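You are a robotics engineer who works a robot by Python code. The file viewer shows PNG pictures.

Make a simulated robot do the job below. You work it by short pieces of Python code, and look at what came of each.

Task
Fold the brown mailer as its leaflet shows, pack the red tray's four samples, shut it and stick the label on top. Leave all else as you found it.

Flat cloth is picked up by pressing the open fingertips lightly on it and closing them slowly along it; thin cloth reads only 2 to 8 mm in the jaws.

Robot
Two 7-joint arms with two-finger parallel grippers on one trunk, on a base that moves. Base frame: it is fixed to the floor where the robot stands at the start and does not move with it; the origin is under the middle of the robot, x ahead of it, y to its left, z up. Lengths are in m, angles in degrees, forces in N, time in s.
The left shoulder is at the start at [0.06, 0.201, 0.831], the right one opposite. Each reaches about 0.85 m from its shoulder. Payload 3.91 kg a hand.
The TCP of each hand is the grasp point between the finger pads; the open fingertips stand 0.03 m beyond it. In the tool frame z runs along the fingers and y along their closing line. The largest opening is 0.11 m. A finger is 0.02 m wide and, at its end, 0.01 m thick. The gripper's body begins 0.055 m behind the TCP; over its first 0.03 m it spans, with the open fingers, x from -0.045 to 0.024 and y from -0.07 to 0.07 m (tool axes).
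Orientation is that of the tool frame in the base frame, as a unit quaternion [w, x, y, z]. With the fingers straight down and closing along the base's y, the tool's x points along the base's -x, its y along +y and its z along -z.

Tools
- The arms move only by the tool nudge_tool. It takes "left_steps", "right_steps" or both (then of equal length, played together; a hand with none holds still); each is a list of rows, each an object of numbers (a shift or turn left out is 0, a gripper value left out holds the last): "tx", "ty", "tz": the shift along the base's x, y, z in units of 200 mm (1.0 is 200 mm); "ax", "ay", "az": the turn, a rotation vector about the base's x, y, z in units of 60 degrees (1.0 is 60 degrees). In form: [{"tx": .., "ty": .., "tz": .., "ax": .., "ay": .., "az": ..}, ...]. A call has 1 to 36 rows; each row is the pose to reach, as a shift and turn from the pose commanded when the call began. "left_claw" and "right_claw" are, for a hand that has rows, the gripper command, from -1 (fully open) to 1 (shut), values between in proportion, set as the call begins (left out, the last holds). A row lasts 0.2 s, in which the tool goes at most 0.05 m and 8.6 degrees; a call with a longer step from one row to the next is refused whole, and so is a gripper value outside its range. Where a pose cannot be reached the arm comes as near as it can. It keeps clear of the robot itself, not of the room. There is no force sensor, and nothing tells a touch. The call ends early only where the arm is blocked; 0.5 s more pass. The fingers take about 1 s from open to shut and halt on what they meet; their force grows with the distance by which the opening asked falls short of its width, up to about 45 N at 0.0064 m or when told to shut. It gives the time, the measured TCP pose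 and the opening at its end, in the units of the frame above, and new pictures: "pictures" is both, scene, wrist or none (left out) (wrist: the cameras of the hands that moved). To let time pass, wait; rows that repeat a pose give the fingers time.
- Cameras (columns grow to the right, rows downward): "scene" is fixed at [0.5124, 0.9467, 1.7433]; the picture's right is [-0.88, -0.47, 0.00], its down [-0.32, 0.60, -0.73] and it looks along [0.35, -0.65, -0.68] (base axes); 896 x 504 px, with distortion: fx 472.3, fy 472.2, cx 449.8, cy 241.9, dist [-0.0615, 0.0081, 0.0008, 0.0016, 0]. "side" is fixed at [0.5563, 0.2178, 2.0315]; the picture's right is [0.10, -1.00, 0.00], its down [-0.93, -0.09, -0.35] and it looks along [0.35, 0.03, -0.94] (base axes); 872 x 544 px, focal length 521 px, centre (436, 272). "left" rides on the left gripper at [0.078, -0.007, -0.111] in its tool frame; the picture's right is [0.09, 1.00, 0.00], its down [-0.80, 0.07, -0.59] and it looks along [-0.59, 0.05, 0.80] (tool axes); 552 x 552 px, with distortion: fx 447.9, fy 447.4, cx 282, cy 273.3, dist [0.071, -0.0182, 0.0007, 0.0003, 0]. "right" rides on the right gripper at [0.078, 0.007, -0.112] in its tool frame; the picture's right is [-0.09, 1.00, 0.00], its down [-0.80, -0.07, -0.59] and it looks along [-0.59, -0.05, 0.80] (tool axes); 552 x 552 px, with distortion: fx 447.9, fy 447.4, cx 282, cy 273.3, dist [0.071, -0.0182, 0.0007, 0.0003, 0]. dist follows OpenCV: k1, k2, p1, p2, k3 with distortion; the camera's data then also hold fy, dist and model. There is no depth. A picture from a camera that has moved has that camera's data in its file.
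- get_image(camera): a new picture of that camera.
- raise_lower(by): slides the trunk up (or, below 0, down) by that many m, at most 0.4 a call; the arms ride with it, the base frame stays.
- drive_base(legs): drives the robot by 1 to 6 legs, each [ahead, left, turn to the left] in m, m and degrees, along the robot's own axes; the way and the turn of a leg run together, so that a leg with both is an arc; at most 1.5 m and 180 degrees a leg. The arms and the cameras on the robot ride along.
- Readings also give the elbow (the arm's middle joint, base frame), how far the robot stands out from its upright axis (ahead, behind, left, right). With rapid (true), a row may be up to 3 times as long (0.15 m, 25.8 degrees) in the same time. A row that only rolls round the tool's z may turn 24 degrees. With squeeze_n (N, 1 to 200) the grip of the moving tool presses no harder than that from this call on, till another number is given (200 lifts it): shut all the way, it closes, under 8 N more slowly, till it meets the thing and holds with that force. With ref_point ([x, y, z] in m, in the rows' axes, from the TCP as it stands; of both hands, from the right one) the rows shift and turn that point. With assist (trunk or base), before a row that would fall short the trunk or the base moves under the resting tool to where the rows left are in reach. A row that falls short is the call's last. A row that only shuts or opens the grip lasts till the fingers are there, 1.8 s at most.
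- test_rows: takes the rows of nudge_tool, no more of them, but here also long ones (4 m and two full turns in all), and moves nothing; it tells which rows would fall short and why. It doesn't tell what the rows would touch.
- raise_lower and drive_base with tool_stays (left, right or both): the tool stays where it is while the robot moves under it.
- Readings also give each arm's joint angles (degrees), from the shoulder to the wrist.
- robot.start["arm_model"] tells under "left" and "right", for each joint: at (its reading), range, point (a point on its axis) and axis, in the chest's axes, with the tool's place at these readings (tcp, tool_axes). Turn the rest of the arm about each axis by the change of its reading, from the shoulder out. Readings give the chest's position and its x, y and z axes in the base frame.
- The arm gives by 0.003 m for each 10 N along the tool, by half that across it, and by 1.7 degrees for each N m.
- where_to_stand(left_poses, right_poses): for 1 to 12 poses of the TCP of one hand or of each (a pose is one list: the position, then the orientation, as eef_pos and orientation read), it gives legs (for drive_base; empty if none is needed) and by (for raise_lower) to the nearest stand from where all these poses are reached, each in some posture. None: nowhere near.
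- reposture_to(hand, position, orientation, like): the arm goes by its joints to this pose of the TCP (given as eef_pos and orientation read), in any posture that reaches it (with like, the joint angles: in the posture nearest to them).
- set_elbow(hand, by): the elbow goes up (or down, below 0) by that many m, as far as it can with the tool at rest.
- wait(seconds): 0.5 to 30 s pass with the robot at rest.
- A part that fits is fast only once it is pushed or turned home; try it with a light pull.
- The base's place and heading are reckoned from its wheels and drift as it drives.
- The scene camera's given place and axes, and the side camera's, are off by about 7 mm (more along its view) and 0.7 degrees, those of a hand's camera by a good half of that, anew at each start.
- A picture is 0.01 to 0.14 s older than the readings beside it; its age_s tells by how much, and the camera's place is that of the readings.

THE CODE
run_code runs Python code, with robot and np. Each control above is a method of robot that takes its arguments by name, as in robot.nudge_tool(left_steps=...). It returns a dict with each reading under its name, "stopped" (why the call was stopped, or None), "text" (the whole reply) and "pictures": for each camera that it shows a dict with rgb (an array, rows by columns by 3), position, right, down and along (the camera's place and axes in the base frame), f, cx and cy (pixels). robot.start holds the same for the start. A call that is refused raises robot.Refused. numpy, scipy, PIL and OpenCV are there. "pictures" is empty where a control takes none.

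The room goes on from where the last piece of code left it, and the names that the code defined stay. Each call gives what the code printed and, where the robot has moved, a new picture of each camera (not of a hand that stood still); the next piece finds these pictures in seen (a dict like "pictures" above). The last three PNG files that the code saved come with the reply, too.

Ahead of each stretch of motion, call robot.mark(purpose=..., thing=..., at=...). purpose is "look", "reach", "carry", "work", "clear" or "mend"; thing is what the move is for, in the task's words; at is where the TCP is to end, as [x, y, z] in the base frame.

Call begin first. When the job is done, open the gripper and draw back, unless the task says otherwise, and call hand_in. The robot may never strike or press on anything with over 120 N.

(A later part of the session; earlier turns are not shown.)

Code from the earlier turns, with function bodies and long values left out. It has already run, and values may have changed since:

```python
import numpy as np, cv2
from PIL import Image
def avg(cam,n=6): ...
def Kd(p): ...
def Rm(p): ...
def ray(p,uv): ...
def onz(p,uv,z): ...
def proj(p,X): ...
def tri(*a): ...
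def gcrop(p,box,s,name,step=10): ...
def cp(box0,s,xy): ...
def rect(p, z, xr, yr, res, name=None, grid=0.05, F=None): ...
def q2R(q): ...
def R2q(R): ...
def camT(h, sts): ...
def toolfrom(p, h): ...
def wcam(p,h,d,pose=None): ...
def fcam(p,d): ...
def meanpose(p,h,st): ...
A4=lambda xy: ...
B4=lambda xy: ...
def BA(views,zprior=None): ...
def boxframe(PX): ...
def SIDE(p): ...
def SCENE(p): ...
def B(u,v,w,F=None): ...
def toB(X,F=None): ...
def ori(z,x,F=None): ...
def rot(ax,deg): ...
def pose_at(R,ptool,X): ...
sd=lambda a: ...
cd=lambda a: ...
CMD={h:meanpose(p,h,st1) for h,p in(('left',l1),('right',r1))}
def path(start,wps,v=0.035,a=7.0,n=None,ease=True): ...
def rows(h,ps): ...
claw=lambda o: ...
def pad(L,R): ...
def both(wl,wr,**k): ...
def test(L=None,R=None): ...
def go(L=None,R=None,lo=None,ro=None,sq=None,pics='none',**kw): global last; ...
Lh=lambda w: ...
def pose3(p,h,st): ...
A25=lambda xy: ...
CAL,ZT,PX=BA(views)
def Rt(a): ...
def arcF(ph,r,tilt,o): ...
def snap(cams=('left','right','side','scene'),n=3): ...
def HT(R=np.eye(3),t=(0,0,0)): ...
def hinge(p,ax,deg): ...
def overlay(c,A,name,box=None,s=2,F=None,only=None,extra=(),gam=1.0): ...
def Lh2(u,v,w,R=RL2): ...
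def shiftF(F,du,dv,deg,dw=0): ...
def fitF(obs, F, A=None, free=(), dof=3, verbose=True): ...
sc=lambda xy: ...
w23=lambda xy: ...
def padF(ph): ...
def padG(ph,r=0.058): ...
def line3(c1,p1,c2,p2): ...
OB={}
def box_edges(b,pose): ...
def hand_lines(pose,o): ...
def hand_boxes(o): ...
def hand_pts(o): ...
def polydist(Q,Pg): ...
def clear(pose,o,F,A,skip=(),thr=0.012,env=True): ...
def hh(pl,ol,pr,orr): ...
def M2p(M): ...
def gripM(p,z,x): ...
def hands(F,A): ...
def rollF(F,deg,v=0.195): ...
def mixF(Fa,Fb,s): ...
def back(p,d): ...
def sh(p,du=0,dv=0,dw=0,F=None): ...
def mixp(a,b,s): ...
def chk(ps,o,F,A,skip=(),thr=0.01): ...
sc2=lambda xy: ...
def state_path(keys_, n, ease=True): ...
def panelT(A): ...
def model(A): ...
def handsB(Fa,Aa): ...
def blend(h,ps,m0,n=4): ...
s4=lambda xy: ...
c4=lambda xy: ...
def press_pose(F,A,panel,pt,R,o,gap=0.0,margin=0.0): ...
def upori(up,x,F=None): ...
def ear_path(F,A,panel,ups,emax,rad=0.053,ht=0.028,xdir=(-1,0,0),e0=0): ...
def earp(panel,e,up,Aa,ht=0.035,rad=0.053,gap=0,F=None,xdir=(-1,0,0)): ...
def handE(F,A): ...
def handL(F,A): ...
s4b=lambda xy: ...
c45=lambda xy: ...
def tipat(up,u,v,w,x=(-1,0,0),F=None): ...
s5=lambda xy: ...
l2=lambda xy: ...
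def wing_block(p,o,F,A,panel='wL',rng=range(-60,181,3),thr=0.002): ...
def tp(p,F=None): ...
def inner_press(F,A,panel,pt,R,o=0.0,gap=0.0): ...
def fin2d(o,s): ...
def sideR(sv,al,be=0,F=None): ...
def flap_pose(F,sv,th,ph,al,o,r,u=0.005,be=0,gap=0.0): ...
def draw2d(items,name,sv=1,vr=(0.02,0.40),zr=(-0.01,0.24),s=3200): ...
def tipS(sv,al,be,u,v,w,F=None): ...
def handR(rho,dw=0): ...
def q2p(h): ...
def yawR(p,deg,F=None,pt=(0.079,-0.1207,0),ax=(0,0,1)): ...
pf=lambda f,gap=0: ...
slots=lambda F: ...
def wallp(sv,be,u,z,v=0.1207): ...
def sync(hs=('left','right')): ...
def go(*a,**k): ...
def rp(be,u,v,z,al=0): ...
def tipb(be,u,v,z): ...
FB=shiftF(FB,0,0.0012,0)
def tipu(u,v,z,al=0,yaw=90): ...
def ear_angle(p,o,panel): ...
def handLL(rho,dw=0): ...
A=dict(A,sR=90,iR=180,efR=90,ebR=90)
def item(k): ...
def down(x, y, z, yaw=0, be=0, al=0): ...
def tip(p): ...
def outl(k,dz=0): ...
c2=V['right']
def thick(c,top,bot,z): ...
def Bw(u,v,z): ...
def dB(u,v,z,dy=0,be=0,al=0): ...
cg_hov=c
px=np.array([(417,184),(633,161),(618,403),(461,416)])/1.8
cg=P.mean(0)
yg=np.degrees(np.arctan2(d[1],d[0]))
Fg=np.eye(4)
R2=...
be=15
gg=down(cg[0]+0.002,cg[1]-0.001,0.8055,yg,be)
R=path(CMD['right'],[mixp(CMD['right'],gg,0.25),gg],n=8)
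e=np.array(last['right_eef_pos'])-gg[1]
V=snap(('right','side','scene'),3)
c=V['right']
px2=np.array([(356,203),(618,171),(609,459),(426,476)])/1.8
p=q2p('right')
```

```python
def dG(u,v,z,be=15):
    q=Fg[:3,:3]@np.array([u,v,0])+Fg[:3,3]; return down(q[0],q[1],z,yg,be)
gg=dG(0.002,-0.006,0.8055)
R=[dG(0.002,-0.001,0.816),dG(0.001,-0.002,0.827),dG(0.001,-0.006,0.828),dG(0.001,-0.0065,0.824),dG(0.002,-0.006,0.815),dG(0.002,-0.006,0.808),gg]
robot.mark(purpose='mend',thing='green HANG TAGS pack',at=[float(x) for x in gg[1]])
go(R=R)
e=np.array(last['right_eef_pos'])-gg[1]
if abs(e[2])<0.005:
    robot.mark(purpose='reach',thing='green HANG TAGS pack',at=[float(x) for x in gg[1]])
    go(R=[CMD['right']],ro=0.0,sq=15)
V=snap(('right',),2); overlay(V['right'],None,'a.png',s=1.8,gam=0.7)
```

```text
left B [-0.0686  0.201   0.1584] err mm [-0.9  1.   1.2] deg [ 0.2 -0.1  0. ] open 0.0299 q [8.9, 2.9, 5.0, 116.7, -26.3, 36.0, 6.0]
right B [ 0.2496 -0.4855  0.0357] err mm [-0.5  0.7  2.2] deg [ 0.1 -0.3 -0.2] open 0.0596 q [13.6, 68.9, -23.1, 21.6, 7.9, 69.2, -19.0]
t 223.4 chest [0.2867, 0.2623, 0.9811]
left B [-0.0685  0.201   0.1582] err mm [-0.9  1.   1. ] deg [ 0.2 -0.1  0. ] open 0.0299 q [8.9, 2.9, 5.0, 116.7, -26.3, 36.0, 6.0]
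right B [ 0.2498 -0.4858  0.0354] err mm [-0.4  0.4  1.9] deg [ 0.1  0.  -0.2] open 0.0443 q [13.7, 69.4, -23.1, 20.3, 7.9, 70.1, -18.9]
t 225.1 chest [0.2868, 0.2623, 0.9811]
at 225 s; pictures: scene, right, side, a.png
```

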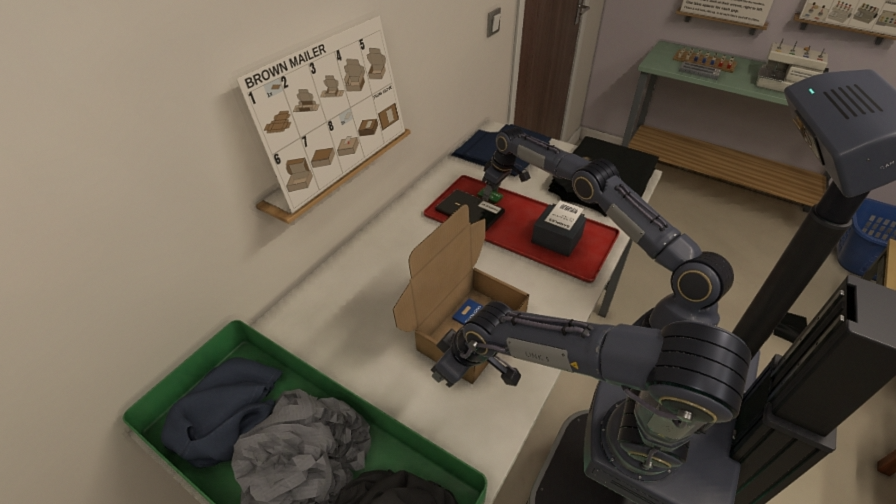

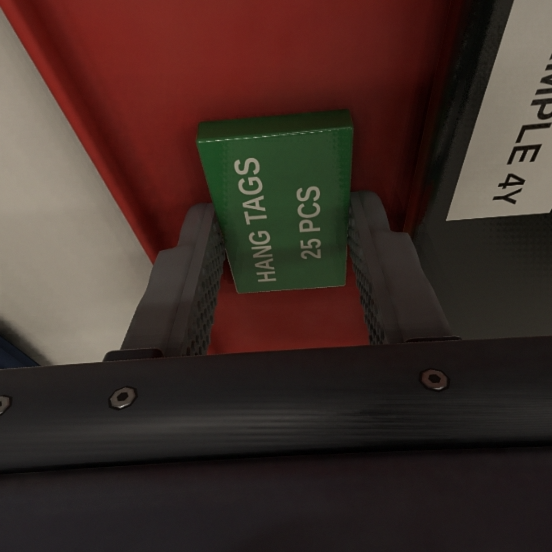

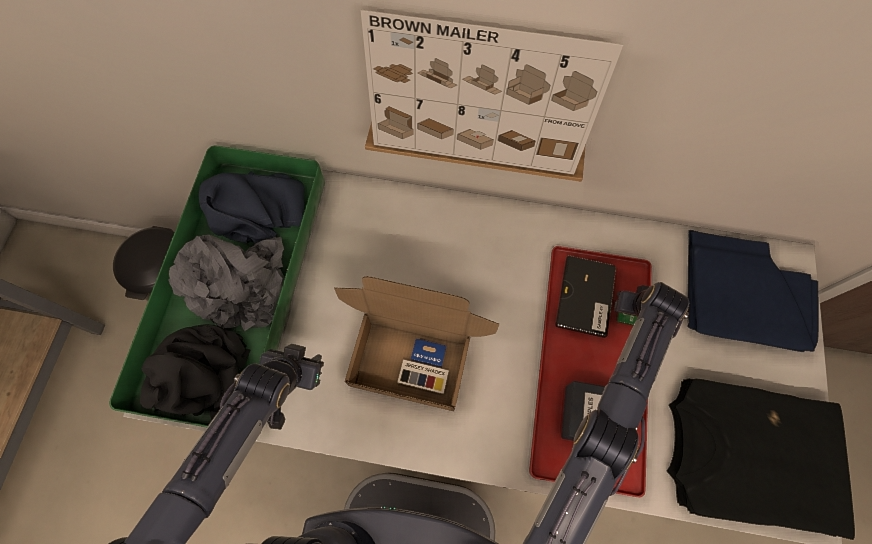

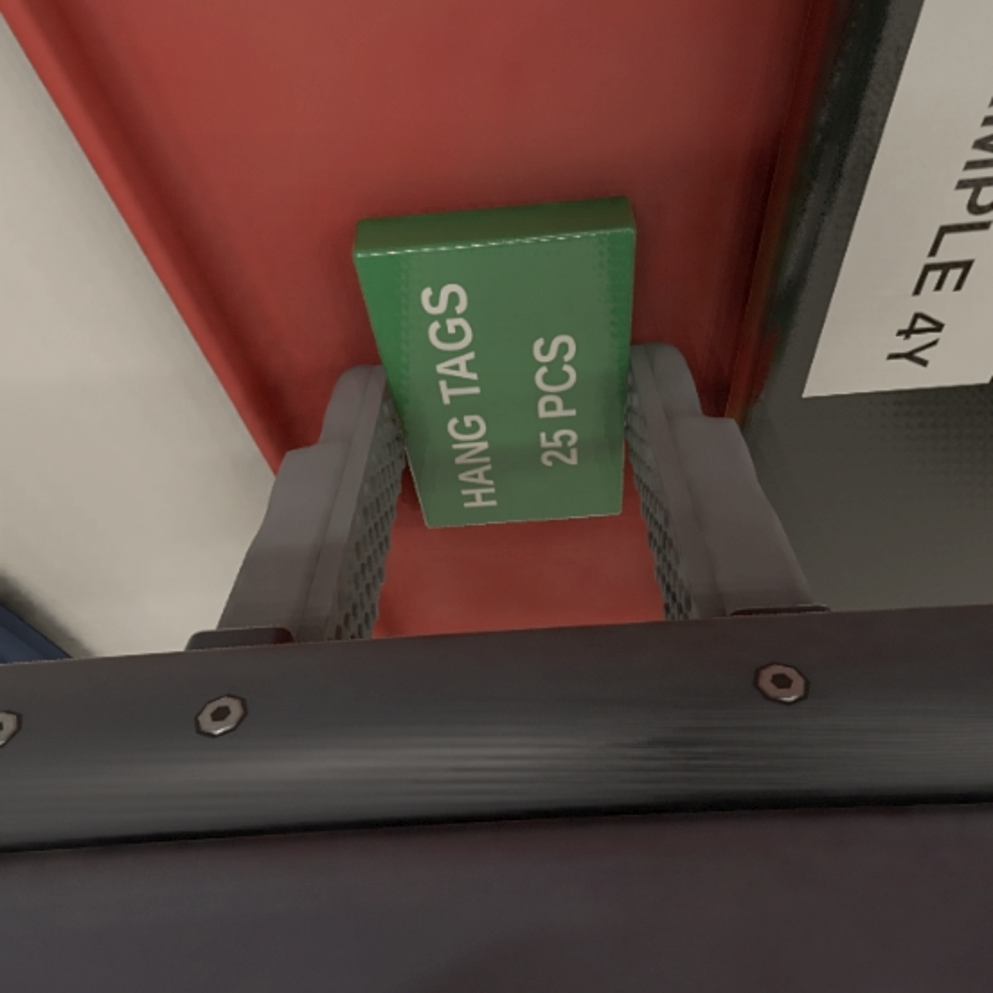

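```python
V=snap(('right','side','scene'),3); cg_grip=V['right']; Vsh=V
be=15
gp=dB(0.022,0.055,0.0035,0,be)
wp=[dG(-0.004,-0.005,0.845),down(0.90,-0.13,0.895,yg,be),down(0.78,0.08,0.925,-7.3,be),dB(0.0,-0.03,0.12,0,be),dB(0.012,0.048,0.085,0,be),dB(0.021,0.055,0.035,0,be),gp]
R=path(CMD['right'],wp,v=0.042)
test(R=R); chk(R[3:],0.046,FB,A,thr=0.014); print(clear(gp,0.056,FB,A,thr=0.02))
robot.mark(purpose='carry',thing='green HANG TAGS pack',at=[float(x) for x in gp[1]])
go(R=R)
V=snap(('right','side','scene'),3); overlay(V['right'],A,'a.png',s=1.6,gam=0.8)
overlay(V['side'],None,'b.png',(520,230,700,470),5,extra=[outl(k) for k in ('shirt','tray','disp')],gam=0.7)
overlay(V['scene'],None,'c.png',(410,150,560,260),8,extra=[outl(k) for k in ('shirt','tray','disp')],gam=0.6)
```

```text
21 rows: every row is in reach
  row 17 {'body/sL': 12, 'body/iL': 7, 'tipp/base': 1, 'tipp/table': 3, 'tipm/base': 1, 'tipm/table': 3}
{'body/efL': 16, 'body/sL': 12, 'body/iL': 7, 'tipp/base': 1, 'tipp/table': 3, 'finp/iL': 16, 'tipm/base': 1, 'tipm/table': 3}
left B [-0.068   0.2023  0.1575] err mm [-0.3  2.3  0.3] deg [ 0. -0.  0.] open 0.0299 q [8.8, 3.0, 5.0, 116.6, -26.4, 36.0, 6.1]
right B [0.0133 0.0571 0.0341] err mm [-0.9  2.1  1.6] deg [-0.1 -0.2 -0.1] open 0.0443 q [-55.9, 65.4, -28.0, 74.0, -0.4, 46.2, 44.1]
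t 230.3 chest [0.286, 0.2634, 0.9805]
at 230 s; pictures: scene, right, side, a.png, b.png, c.png
```

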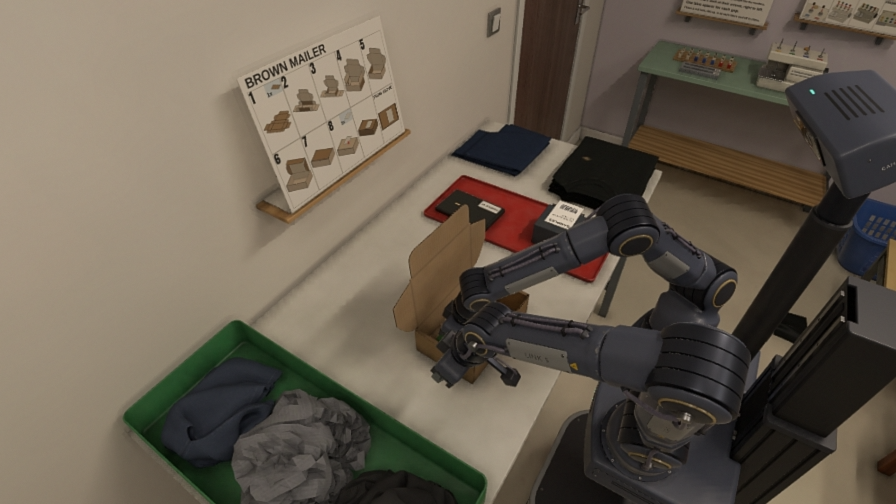

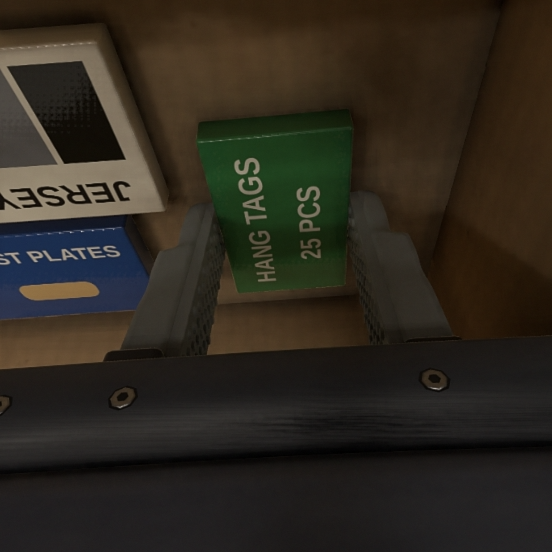

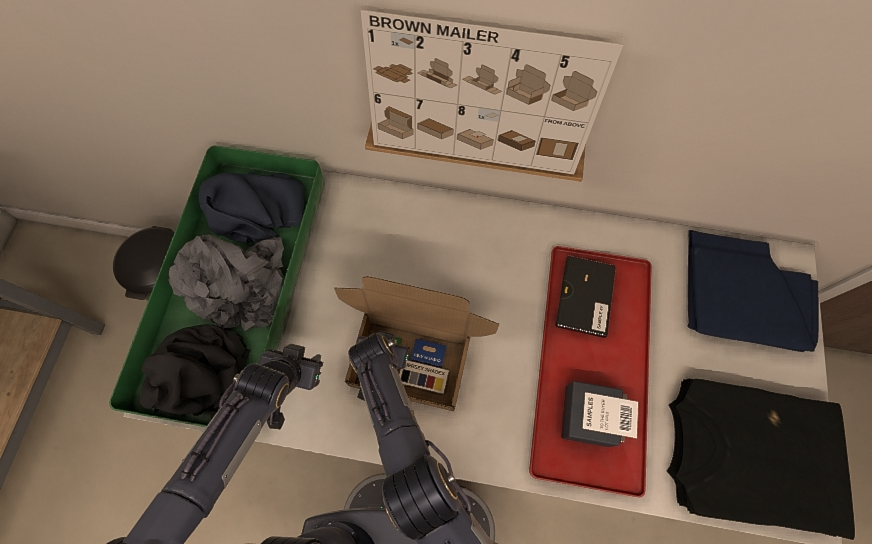

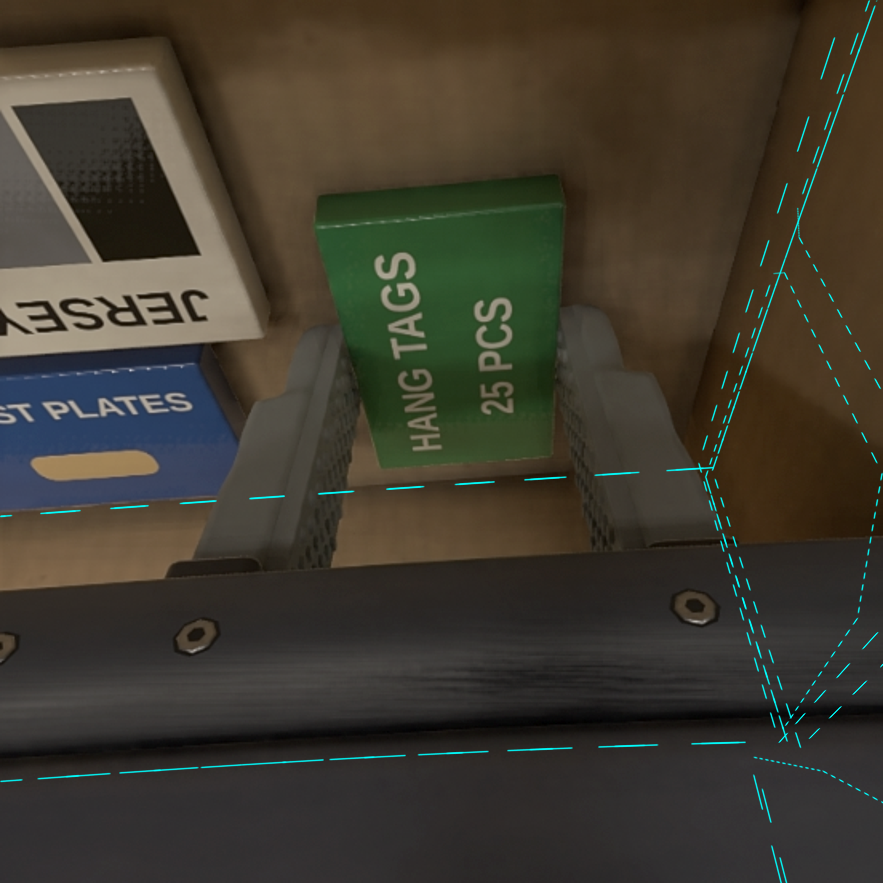

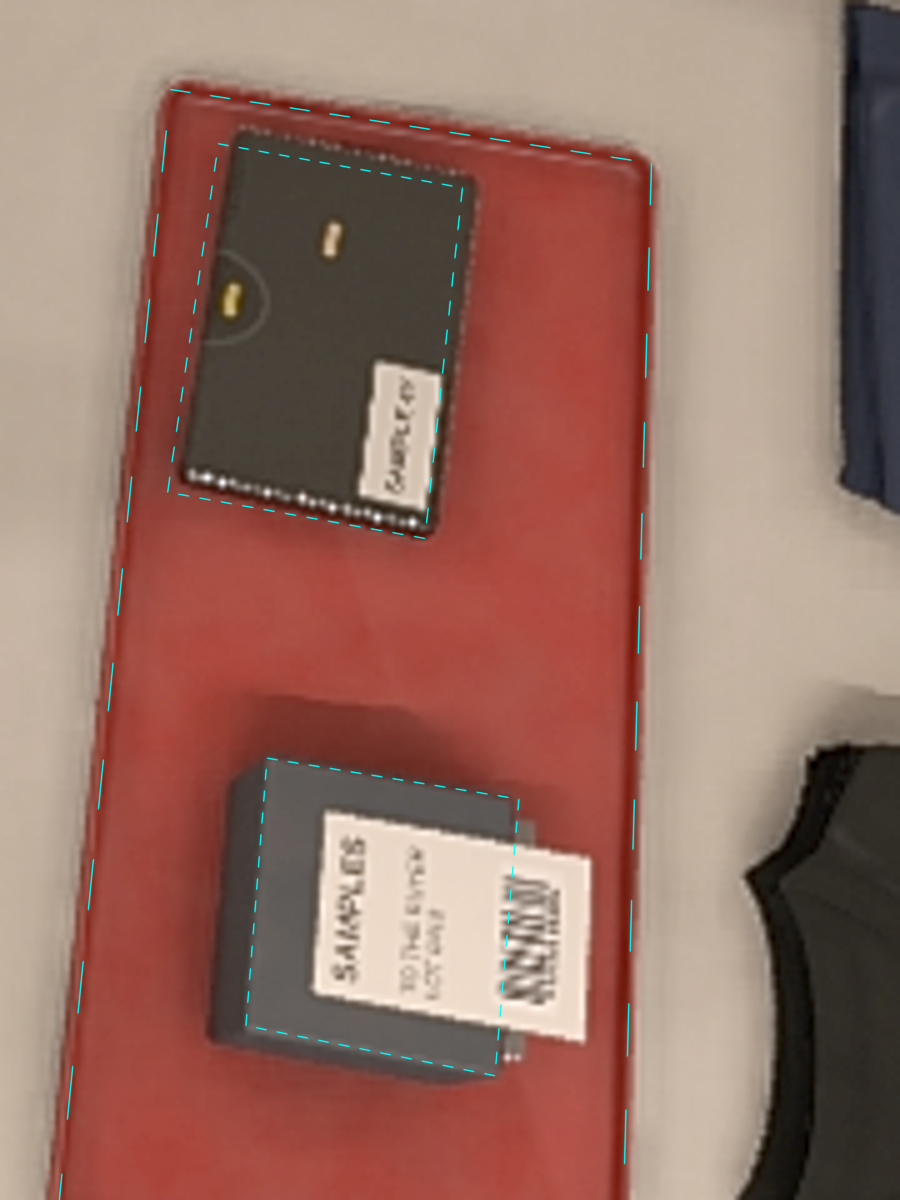

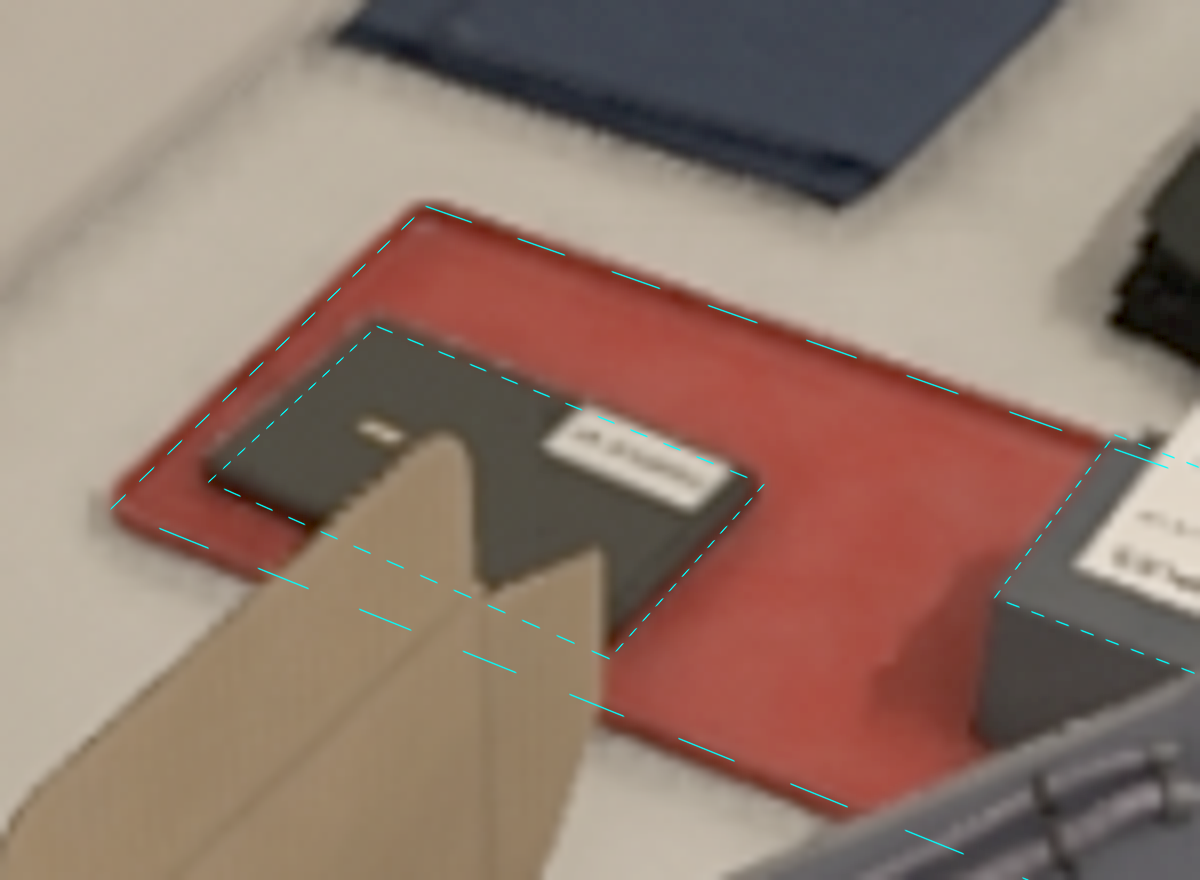

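```python
V=snap(('side','scene'),6); Vs=V
def rectview(c,z,x0,x1,y0,y1,s=3000,gam=0.7):
    xs=np.arange(x1,x0,-1/s); ys=np.arange(y1,y0,-1/s); X,Y=np.meshgrid(xs,ys,indexing='ij')
    uv=proj(c,np.c_[X.ravel(),Y.ravel(),np.full(X.size,z)]).reshape(X.shape+(2,)).astype(np.float32)
    im=cv2.remap(c['rgb'],uv[...,0],uv[...,1],cv2.INTER_CUBIC); im=(255*(im/255.)**gam).astype(np.uint8)
    for x in np.arange(np.ceil(x0*50)/50,x1,0.02):
        r=int((x1-x)*s); cv2.line(im,(0,r),(10,r),(255,255,0),1); cv2.putText(im,'%.2f'%x,(12,r+4),0,.4,(255,255,0),1)
    for y in np.arange(np.ceil(y0*50)/50,y1,0.02):
        q=int((y1-y)*s); cv2.line(im,(q,0),(q,10),(255,255,0),1); cv2.putText(im,'%.2f'%y,(q-18,24),0,.4,(255,255,0),1)
    return im
Image.fromarray(rectview(V['side'],0.820,0.74,1.14,-0.30,0.02)).save('a.png')
Image.fromarray(rectview(cg_grip,0.820,0.86,1.14,-0.30,-0.08,4000,0.5)).save('b.png')
Image.fromarray(rectview(cg_hov,0.806,0.86,1.14,-0.30,-0.08,4000,0.6)).save('c.png')
print('disp base corner',onz(c2,(497,207),0.8035))
```

```text
disp base corner [ 0.7599 -0.1737  0.8035]
at 230 s; pictures: a.png, b.png, c.png
```

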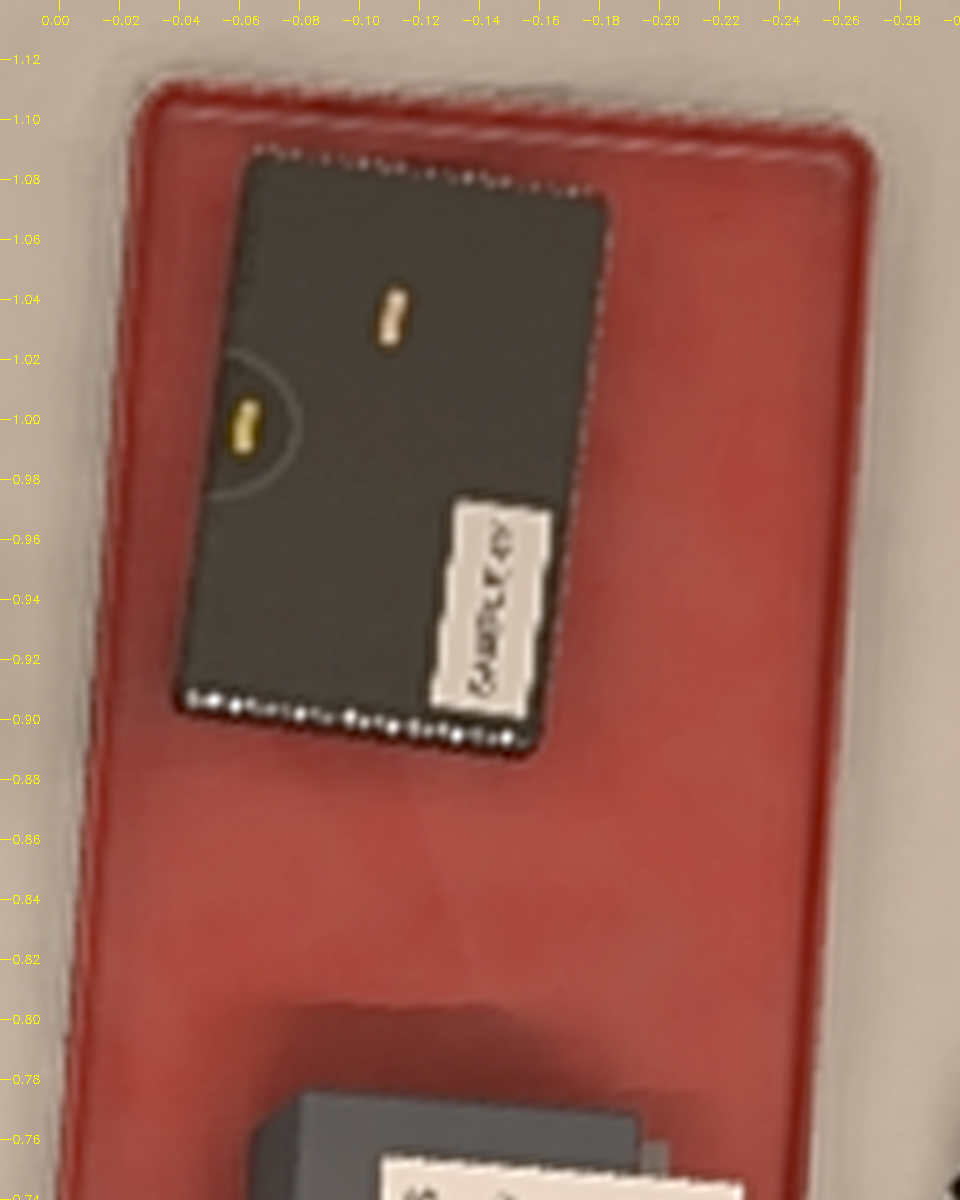

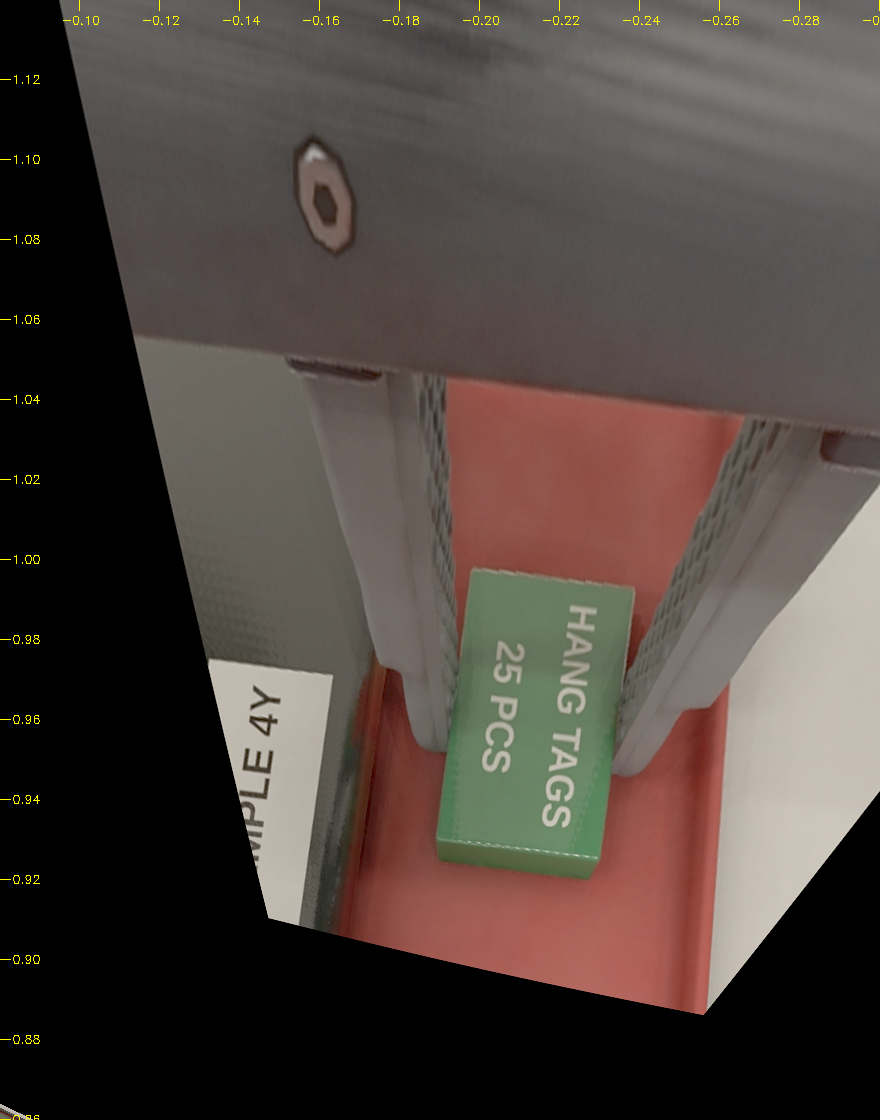

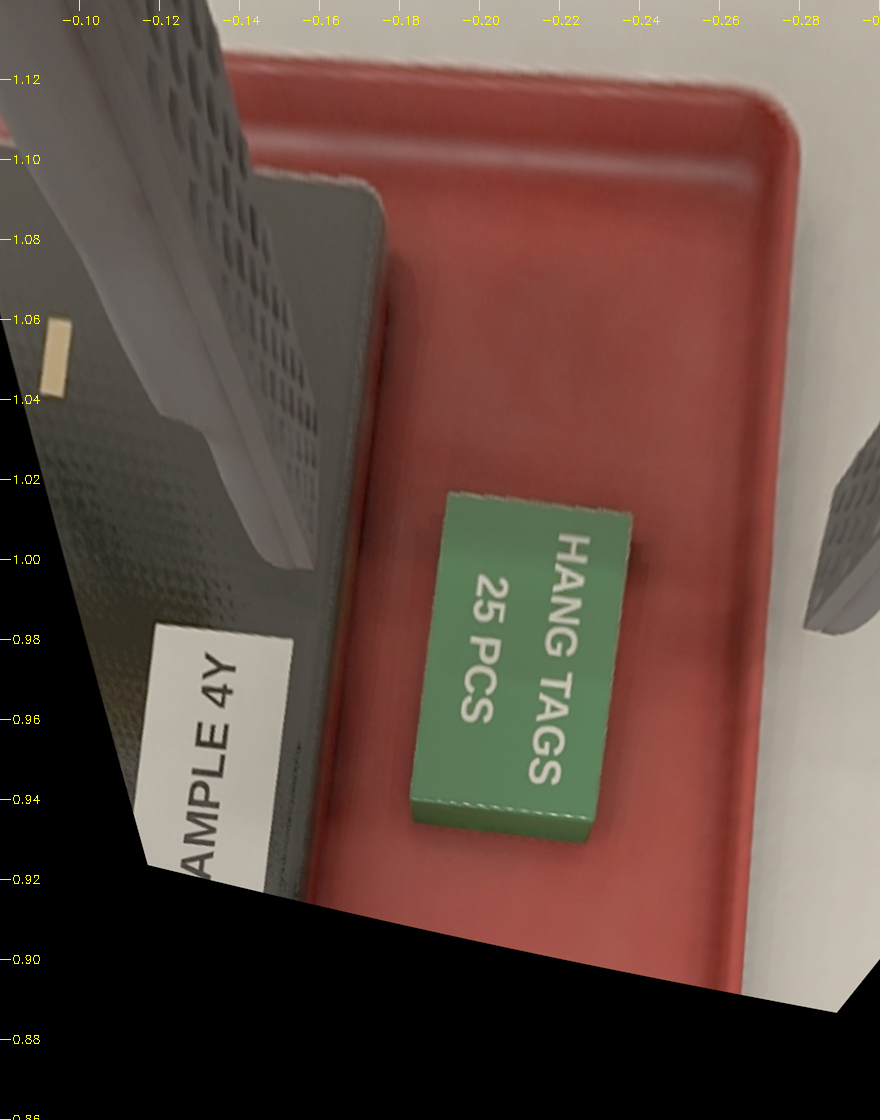

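```python
PL,PW,PZ=0.186,0.120,0.821
S0=np.array([0.9905,-0.113,-7.7])
def FS(s,z=0.0):
    M=np.eye(4); M[:3,:3]=rot((0,0,1),s[2]); M[:3,3]=(s[0],s[1],z); return M
def pack_out(s,z=PZ):
    P=np.array([(1,1),(1,-1),(-1,-1),(-1,1),(1,1)])*(PL/2,PW/2); M=FS(s,z); return np.c_[P,np.zeros(5)]@M[:3,:3].T+M[:3,3]
ymid=lambda x:-0.1445-0.068*(x-1.0)
# needed friction ratio
def ratio(sa,sb,Apt,Bpt,N=12,W=1.3,muB=0.6):
    R2=rot((0,0,1),(sa[2]+sb[2])/2)[:2,:2]; v=R2.T@(sb[:2]-sa[:2]); w=np.radians(sb[2]-sa[2]); F=np.zeros(2); T=0
    for sx in(1,-1):
        for sy in(1,-1):
            p=np.array([sx*PL/2,sy*PW/2]); n=N*(1+sx*Apt[0]/(PL/2))*(1+sy*Apt[1]/(PW/2))/4+W/4; vv=v+w*np.array([-p[1],p[0]]); f=n*vv/np.linalg.norm(vv); F+=f; T+=(p[0]-Apt[0])*f[1]-(p[1]-Apt[1])*f[0]
    r=np.array(Bpt)-Apt; best=9
    for m in np.linspace(-muB,muB,25):
        d=np.array([m,1.]); k=T/(r[0]*d[1]-r[1]*d[0])
        if k>=0: best=min(best,np.linalg.norm(F-k*d)/N)
    return round(best,2) if best<9 else -round(np.linalg.norm(F)/N,2)
SS=[S0,np.array([0.955,-0.130,-10]),np.array([0.932,-0.138,-22]),np.array([0.925,ymid(0.925),-41]),np.array([0.915,ymid(0.915),-62]),np.array([0.897,ymid(0.897),-82]),np.array([0.872,ymid(0.872),-92]),np.array([0.85,ymid(0.85),-94])]
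for Apt in [(0.02,-0.035),(0.025,-0.048),(0.005,-0.005)]:
    print(Apt,[ratio(a,b,np.array(Apt),(-0.08,-0.06)) for a,b in zip(SS,SS[1:])])
for s in SS:
    P=pack_out(s); print(s.round(3),'rim L/R',round(0.118-(P[:,1]-ymid(P[:,0])).max(),3),round(0.118+(P[:,1]-ymid(P[:,0])).min(),3),'xmin',P[:,0].min().round(3))
def sq_pose(s,sv,d,z,be,al,o=0.04):
    # s: pack centre/yaw of its short axis (u); inner finger's back at +-d along v
    Mx=rot((0,0,1),s[2]); R=down(0,0,0,s[2],be,sv*al)[0]
    ty=np.sign((R[:,1]@Mx[:,1])*sv)
    return pose_at(R,(0,-ty*(o/2+0.01),0.03),np.array([s[0],s[1],z])+Mx[:,1]*sv*d)
for xc in (0.85,0.87):
  for be in (12,16,20):
    s=np.array([xc,ymid(xc),-4]); pl_=sq_pose(s,1,0.10,0.806,be,3); pr_=sq_pose(s,-1,0.10,0.806,be,3)
    print(xc,be,tip(pl_).round(3),tip(pr_).round(3)); test(L=[dB(-0.07,0.0,0.16,0,be),sh(pl_,0,0,0.1),pl_],R=[down(0.8,-0.2,0.93,-4,be),sh(pr_,0,0,0.1),pr_])
```

```text
(0.02, -0.035) [np.float64(1.11), np.float64(1.03), np.float64(1.12), np.float64(1.12), np.float64(1.18), np.float64(1.23), np.float64(1.12)]
(0.025, -0.048) [np.float64(1.11), np.float64(1.03), np.float64(1.06), np.float64(1.07), np.float64(1.12), np.float64(1.18), np.float64(1.11)]
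(0.005, -0.005) [np.float64(1.11), np.float64(0.99), np.float64(1.2), np.float64(1.2), np.float64(1.26), np.float64(1.31), np.float64(1.15)]
[ 0.99  -0.113 -7.7  ] rim L/R 0.021 0.083 xmin 0.89
[  0.955  -0.13  -10.   ] rim L/R 0.037 0.06 xmin 0.853
[  0.932  -0.138 -22.   ] rim L/R 0.03 0.034 xmin 0.823
[  0.925  -0.139 -41.   ] rim L/R 0.014 0.014 xmin 0.815
[  0.915  -0.139 -62.   ] rim L/R 0.007 0.007 xmin 0.818
[  0.897  -0.137 -82.   ] rim L/R 0.014 0.014 xmin 0.825
[  0.872  -0.136 -92.   ] rim L/R 0.023 0.023 xmin 0.809
[  0.85   -0.134 -94.   ] rim L/R 0.025 0.025 xmin 0.784
0.85 12 [ 0.859 -0.005  0.804] [ 0.841 -0.264  0.804]
3 rows: left hand would fall short: row 2 (row 2: joint 4 at its end (1 is at the shoulder); short by 0.005 m and 0.0 degrees; another posture of the arm reaches the last pose; with assist the robot looks for a place from which the rows are in reach)
0.85 16 [ 0.859 -0.005  0.804] [ 0.841 -0.264  0.804]
3 rows: every row is in reach
0.85 20 [ 0.859 -0.005  0.804] [ 0.841 -0.264  0.804]
3 rows: every row is in reach
0.87 12 [ 0.879 -0.006  0.804] [ 0.861 -0.265  0.804]
3 rows: left hand would fall short: row 2, 3 (row 2: joint 4 at its end (1 is at the shoulder); short by 0.022 m and 0.0 degrees; the last pose is in reach with the trunk moved by 0.05 m; with assist the robot looks for a place from which the rows are in reach)
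0.87 16 [ 0.879 -0.006  0.804] [ 0.861 -0.265  0.804]
3 rows: left hand would fall short: row 2 (row 2: joint 4 at its end (1 is at the shoulder); short by 0.007 m and 0.0 degrees; another posture of the arm reaches the last pose; with assist the robot looks for a place from which the rows are in reach)
0.87 20 [ 0.879 -0.006  0.804] [ 0.861 -0.265  0.804]
3 rows: every row is in reach
at 230 s; pictures: scene, side
```

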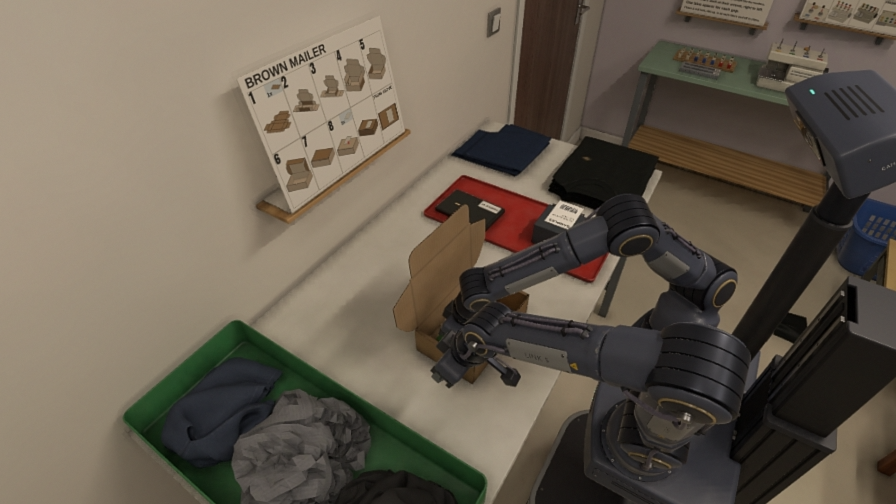

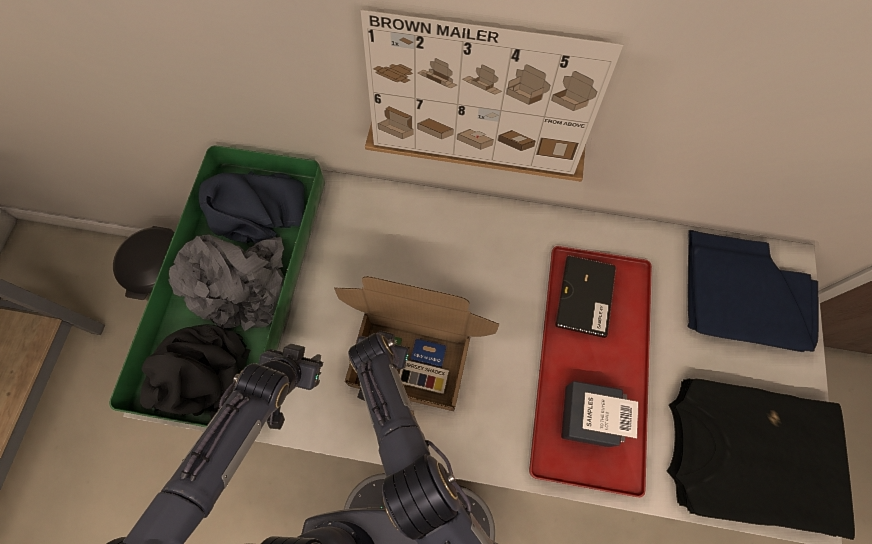

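```python
print(CAL); print({k:last[k] for k in last if 'base' in k or 'stand' in k})
def drag_pose(s,zA,psi=18,o=0.10,al=6,gap=0.002):
    yb_=-PW/2-(0.01*cd(psi)+0.005*sd(psi))-gap; Bc=np.array([-0.076,yb_,0]); d=np.array([cd(psi),sd(psi),0]); Ain=Bc+d*(o+0.005)
    M=FS(s,zA); R=down(0,0,0,s[2]+psi+90,0,al)[0]
    return pose_at(R,(0,-o/2,0.03),M[:3,:3]@Ain+M[:3,3])
hd=-3.9; dv=rot((0,0,1),hd)@np.array([0.02,-0.11,0]); print(dv)
hov=drag_pose(S0,0.865); hov0=(hov[0],hov[1]-dv)
print(tip(hov),tip(hov0))
wp=[dB(0.018,0.052,0.045,0,15),dB(0.0,0.035,0.10,0,14),dB(-0.02,-0.08,0.13,22,10),down(0.78,0.03,0.925,55,5,2),down(0.88,-0.035,0.895,85,1,5),hov0]
R=path(CMD['right'],wp,v=0.042,a=7.8)
test(R=R); chk(R,0.056,FB,A,thr=0.014)
for f in (0.5,1):
    pL=(CMD['left'][0],CMD['left'][1]+dv*f); print(clear(pL,0.03,FB,A,thr=0.05))
```

```text
{'left': array([ 0.0026, -0.0001,  0.0029,  0.0069,  0.0105, -0.0076]), 'right': array([ 0.0017, -0.0006,  0.0013,  0.0007,  0.0005, -0.0006]), 'side': array([ 0.0044, -0.0019,  0.0014, -0.0007, -0.0015,  0.0009]), 'scene': array([-0.0124,  0.0019,  0.0072,  0.0008, -0.0001, -0.0043])}
{'stands out': [0.539, 0.287, 0.386, 0.297]}
[ 0.0125 -0.1111  0.    ]
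[ 0.9598 -0.1653  0.8598] [ 0.9473 -0.0542  0.8598]
19 rows: every row is in reach
{}
{}
at 230 s; pictures: scene, side
```

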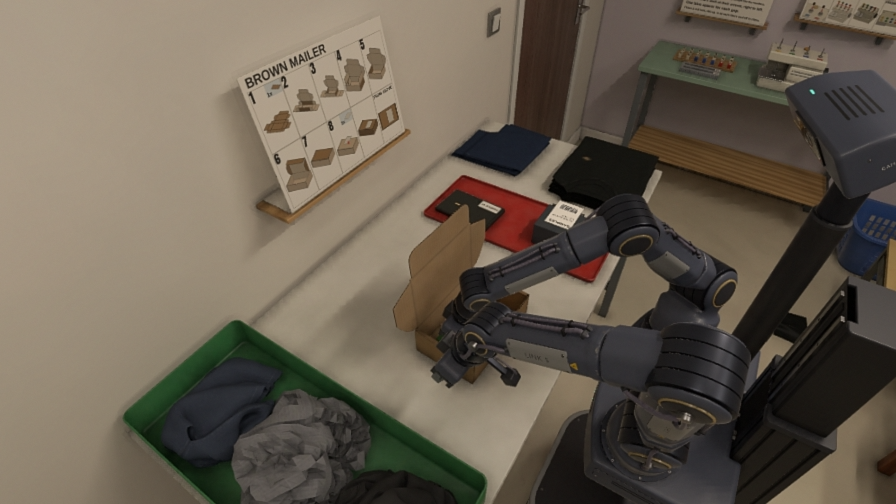

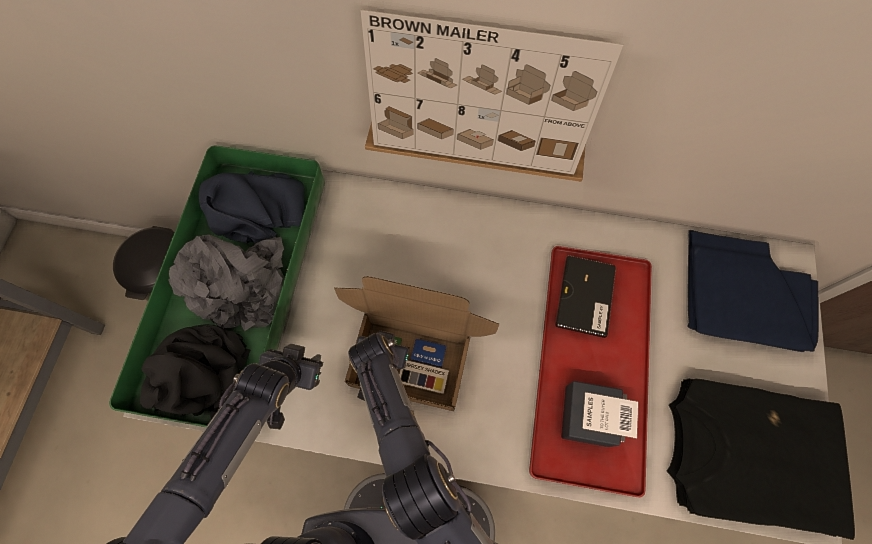

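```python
robot.mark(purpose='clear',thing='green HANG TAGS pack',at=[float(x) for x in wp[1][1]])
go(R=[CMD['right']],ro=0.056)
robot.mark(purpose='reach',thing='bagged shirt sample',at=[float(x) for x in hov[1]])
go(R=R)
Vpre=snap(n=3); lastpre=last
assert not last['stopped']
last=robot.drive_base(legs=[[0.02,-0.11,0]]); print(last['text'])
sync()
V=snap(n=3); Vpost=V
Image.fromarray(np.hstack([overlay(Vpre['right'],None,None,s=1.4,extra=[pack_out(S0),outl('tray',0.008)],gam=0.7),overlay(V['right'],None,None,s=1.4,extra=[pack_out(S0),outl('tray',0.008)],gam=0.7)])).save('a.png')
Image.fromarray(np.hstack([overlay(Vpre['left'],A,None,s=1.4,gam=0.7),overlay(V['left'],A,None,s=1.4,gam=0.7)])).save('b.png')
```

```text
left B [-0.068   0.2024  0.1575] err mm [-0.3  2.4  0.3] deg [ 0. -0.  0.] open 0.0299 q [8.8, 3.0, 5.0, 116.6, -26.4, 36.0, 6.1]
right B [0.0134 0.0574 0.0343] err mm [-0.9  2.4  1.8] deg [-0.1 -0.2 -0.1] open 0.0566 q [-56.0, 65.3, -28.1, 74.0, -0.4, 46.1, 44.2]
t 231.1 chest [0.286, 0.2634, 0.9805]
left B [-0.0683  0.2009  0.1577] err mm [-0.6  0.9  0.5] deg [ 0.2 -0.1  0. ] open 0.0299 q [8.9, 2.9, 5.0, 116.7, -26.3, 36.0, 6.0]
right B [ 0.2101 -0.3302  0.091 ] err mm [0.3 0.2 2.4] deg [ 0.2  0.2 -0.3] open 0.0566 q [0.3, 59.5, -8.0, 37.5, -11.3, 76.4, -106.9]
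t 235.9 chest [0.2849, 0.2618, 0.9801]
time: 237.5
left_eef_pos: [0.7512, 0.3957, 0.9591]
left_orientation: [0.217, 0.065, 0.974, -0.013]
left_opening: 0.0299
left_joint angles: [8.9, 2.9, 5.0, 116.7, -26.3, 36.0, 6.0]
left_elbow: [0.3955, 0.4641, 1.2976]
right_eef_pos: [0.9576, -0.1674, 0.8918]
right_orientation: [-0.041, 0.767, -0.64, 0.029]
right_opening: 0.0566
right_joint angles: [0.4, 59.6, -7.8, 37.1, -11.3, 76.7, -107.3]
right_elbow: [0.6289, -0.1365, 1.1385]
trunk travel left (down, up): [-0.424, 0.166]
robot x, y, heading: [0.2945, 0.1484, -4.0]
stands out: [0.737, 0.287, 0.384, 0.375]
chest position: [0.2985, 0.149, 0.9804]
chest axes: [[0.9975, -0.0708, -0.0022], [0.0708, 0.9975, 0.0001], [0.0022, -0.0003, 1.0]]
at 237 s; pictures: scene, right, left, side, a.png, b.png
```

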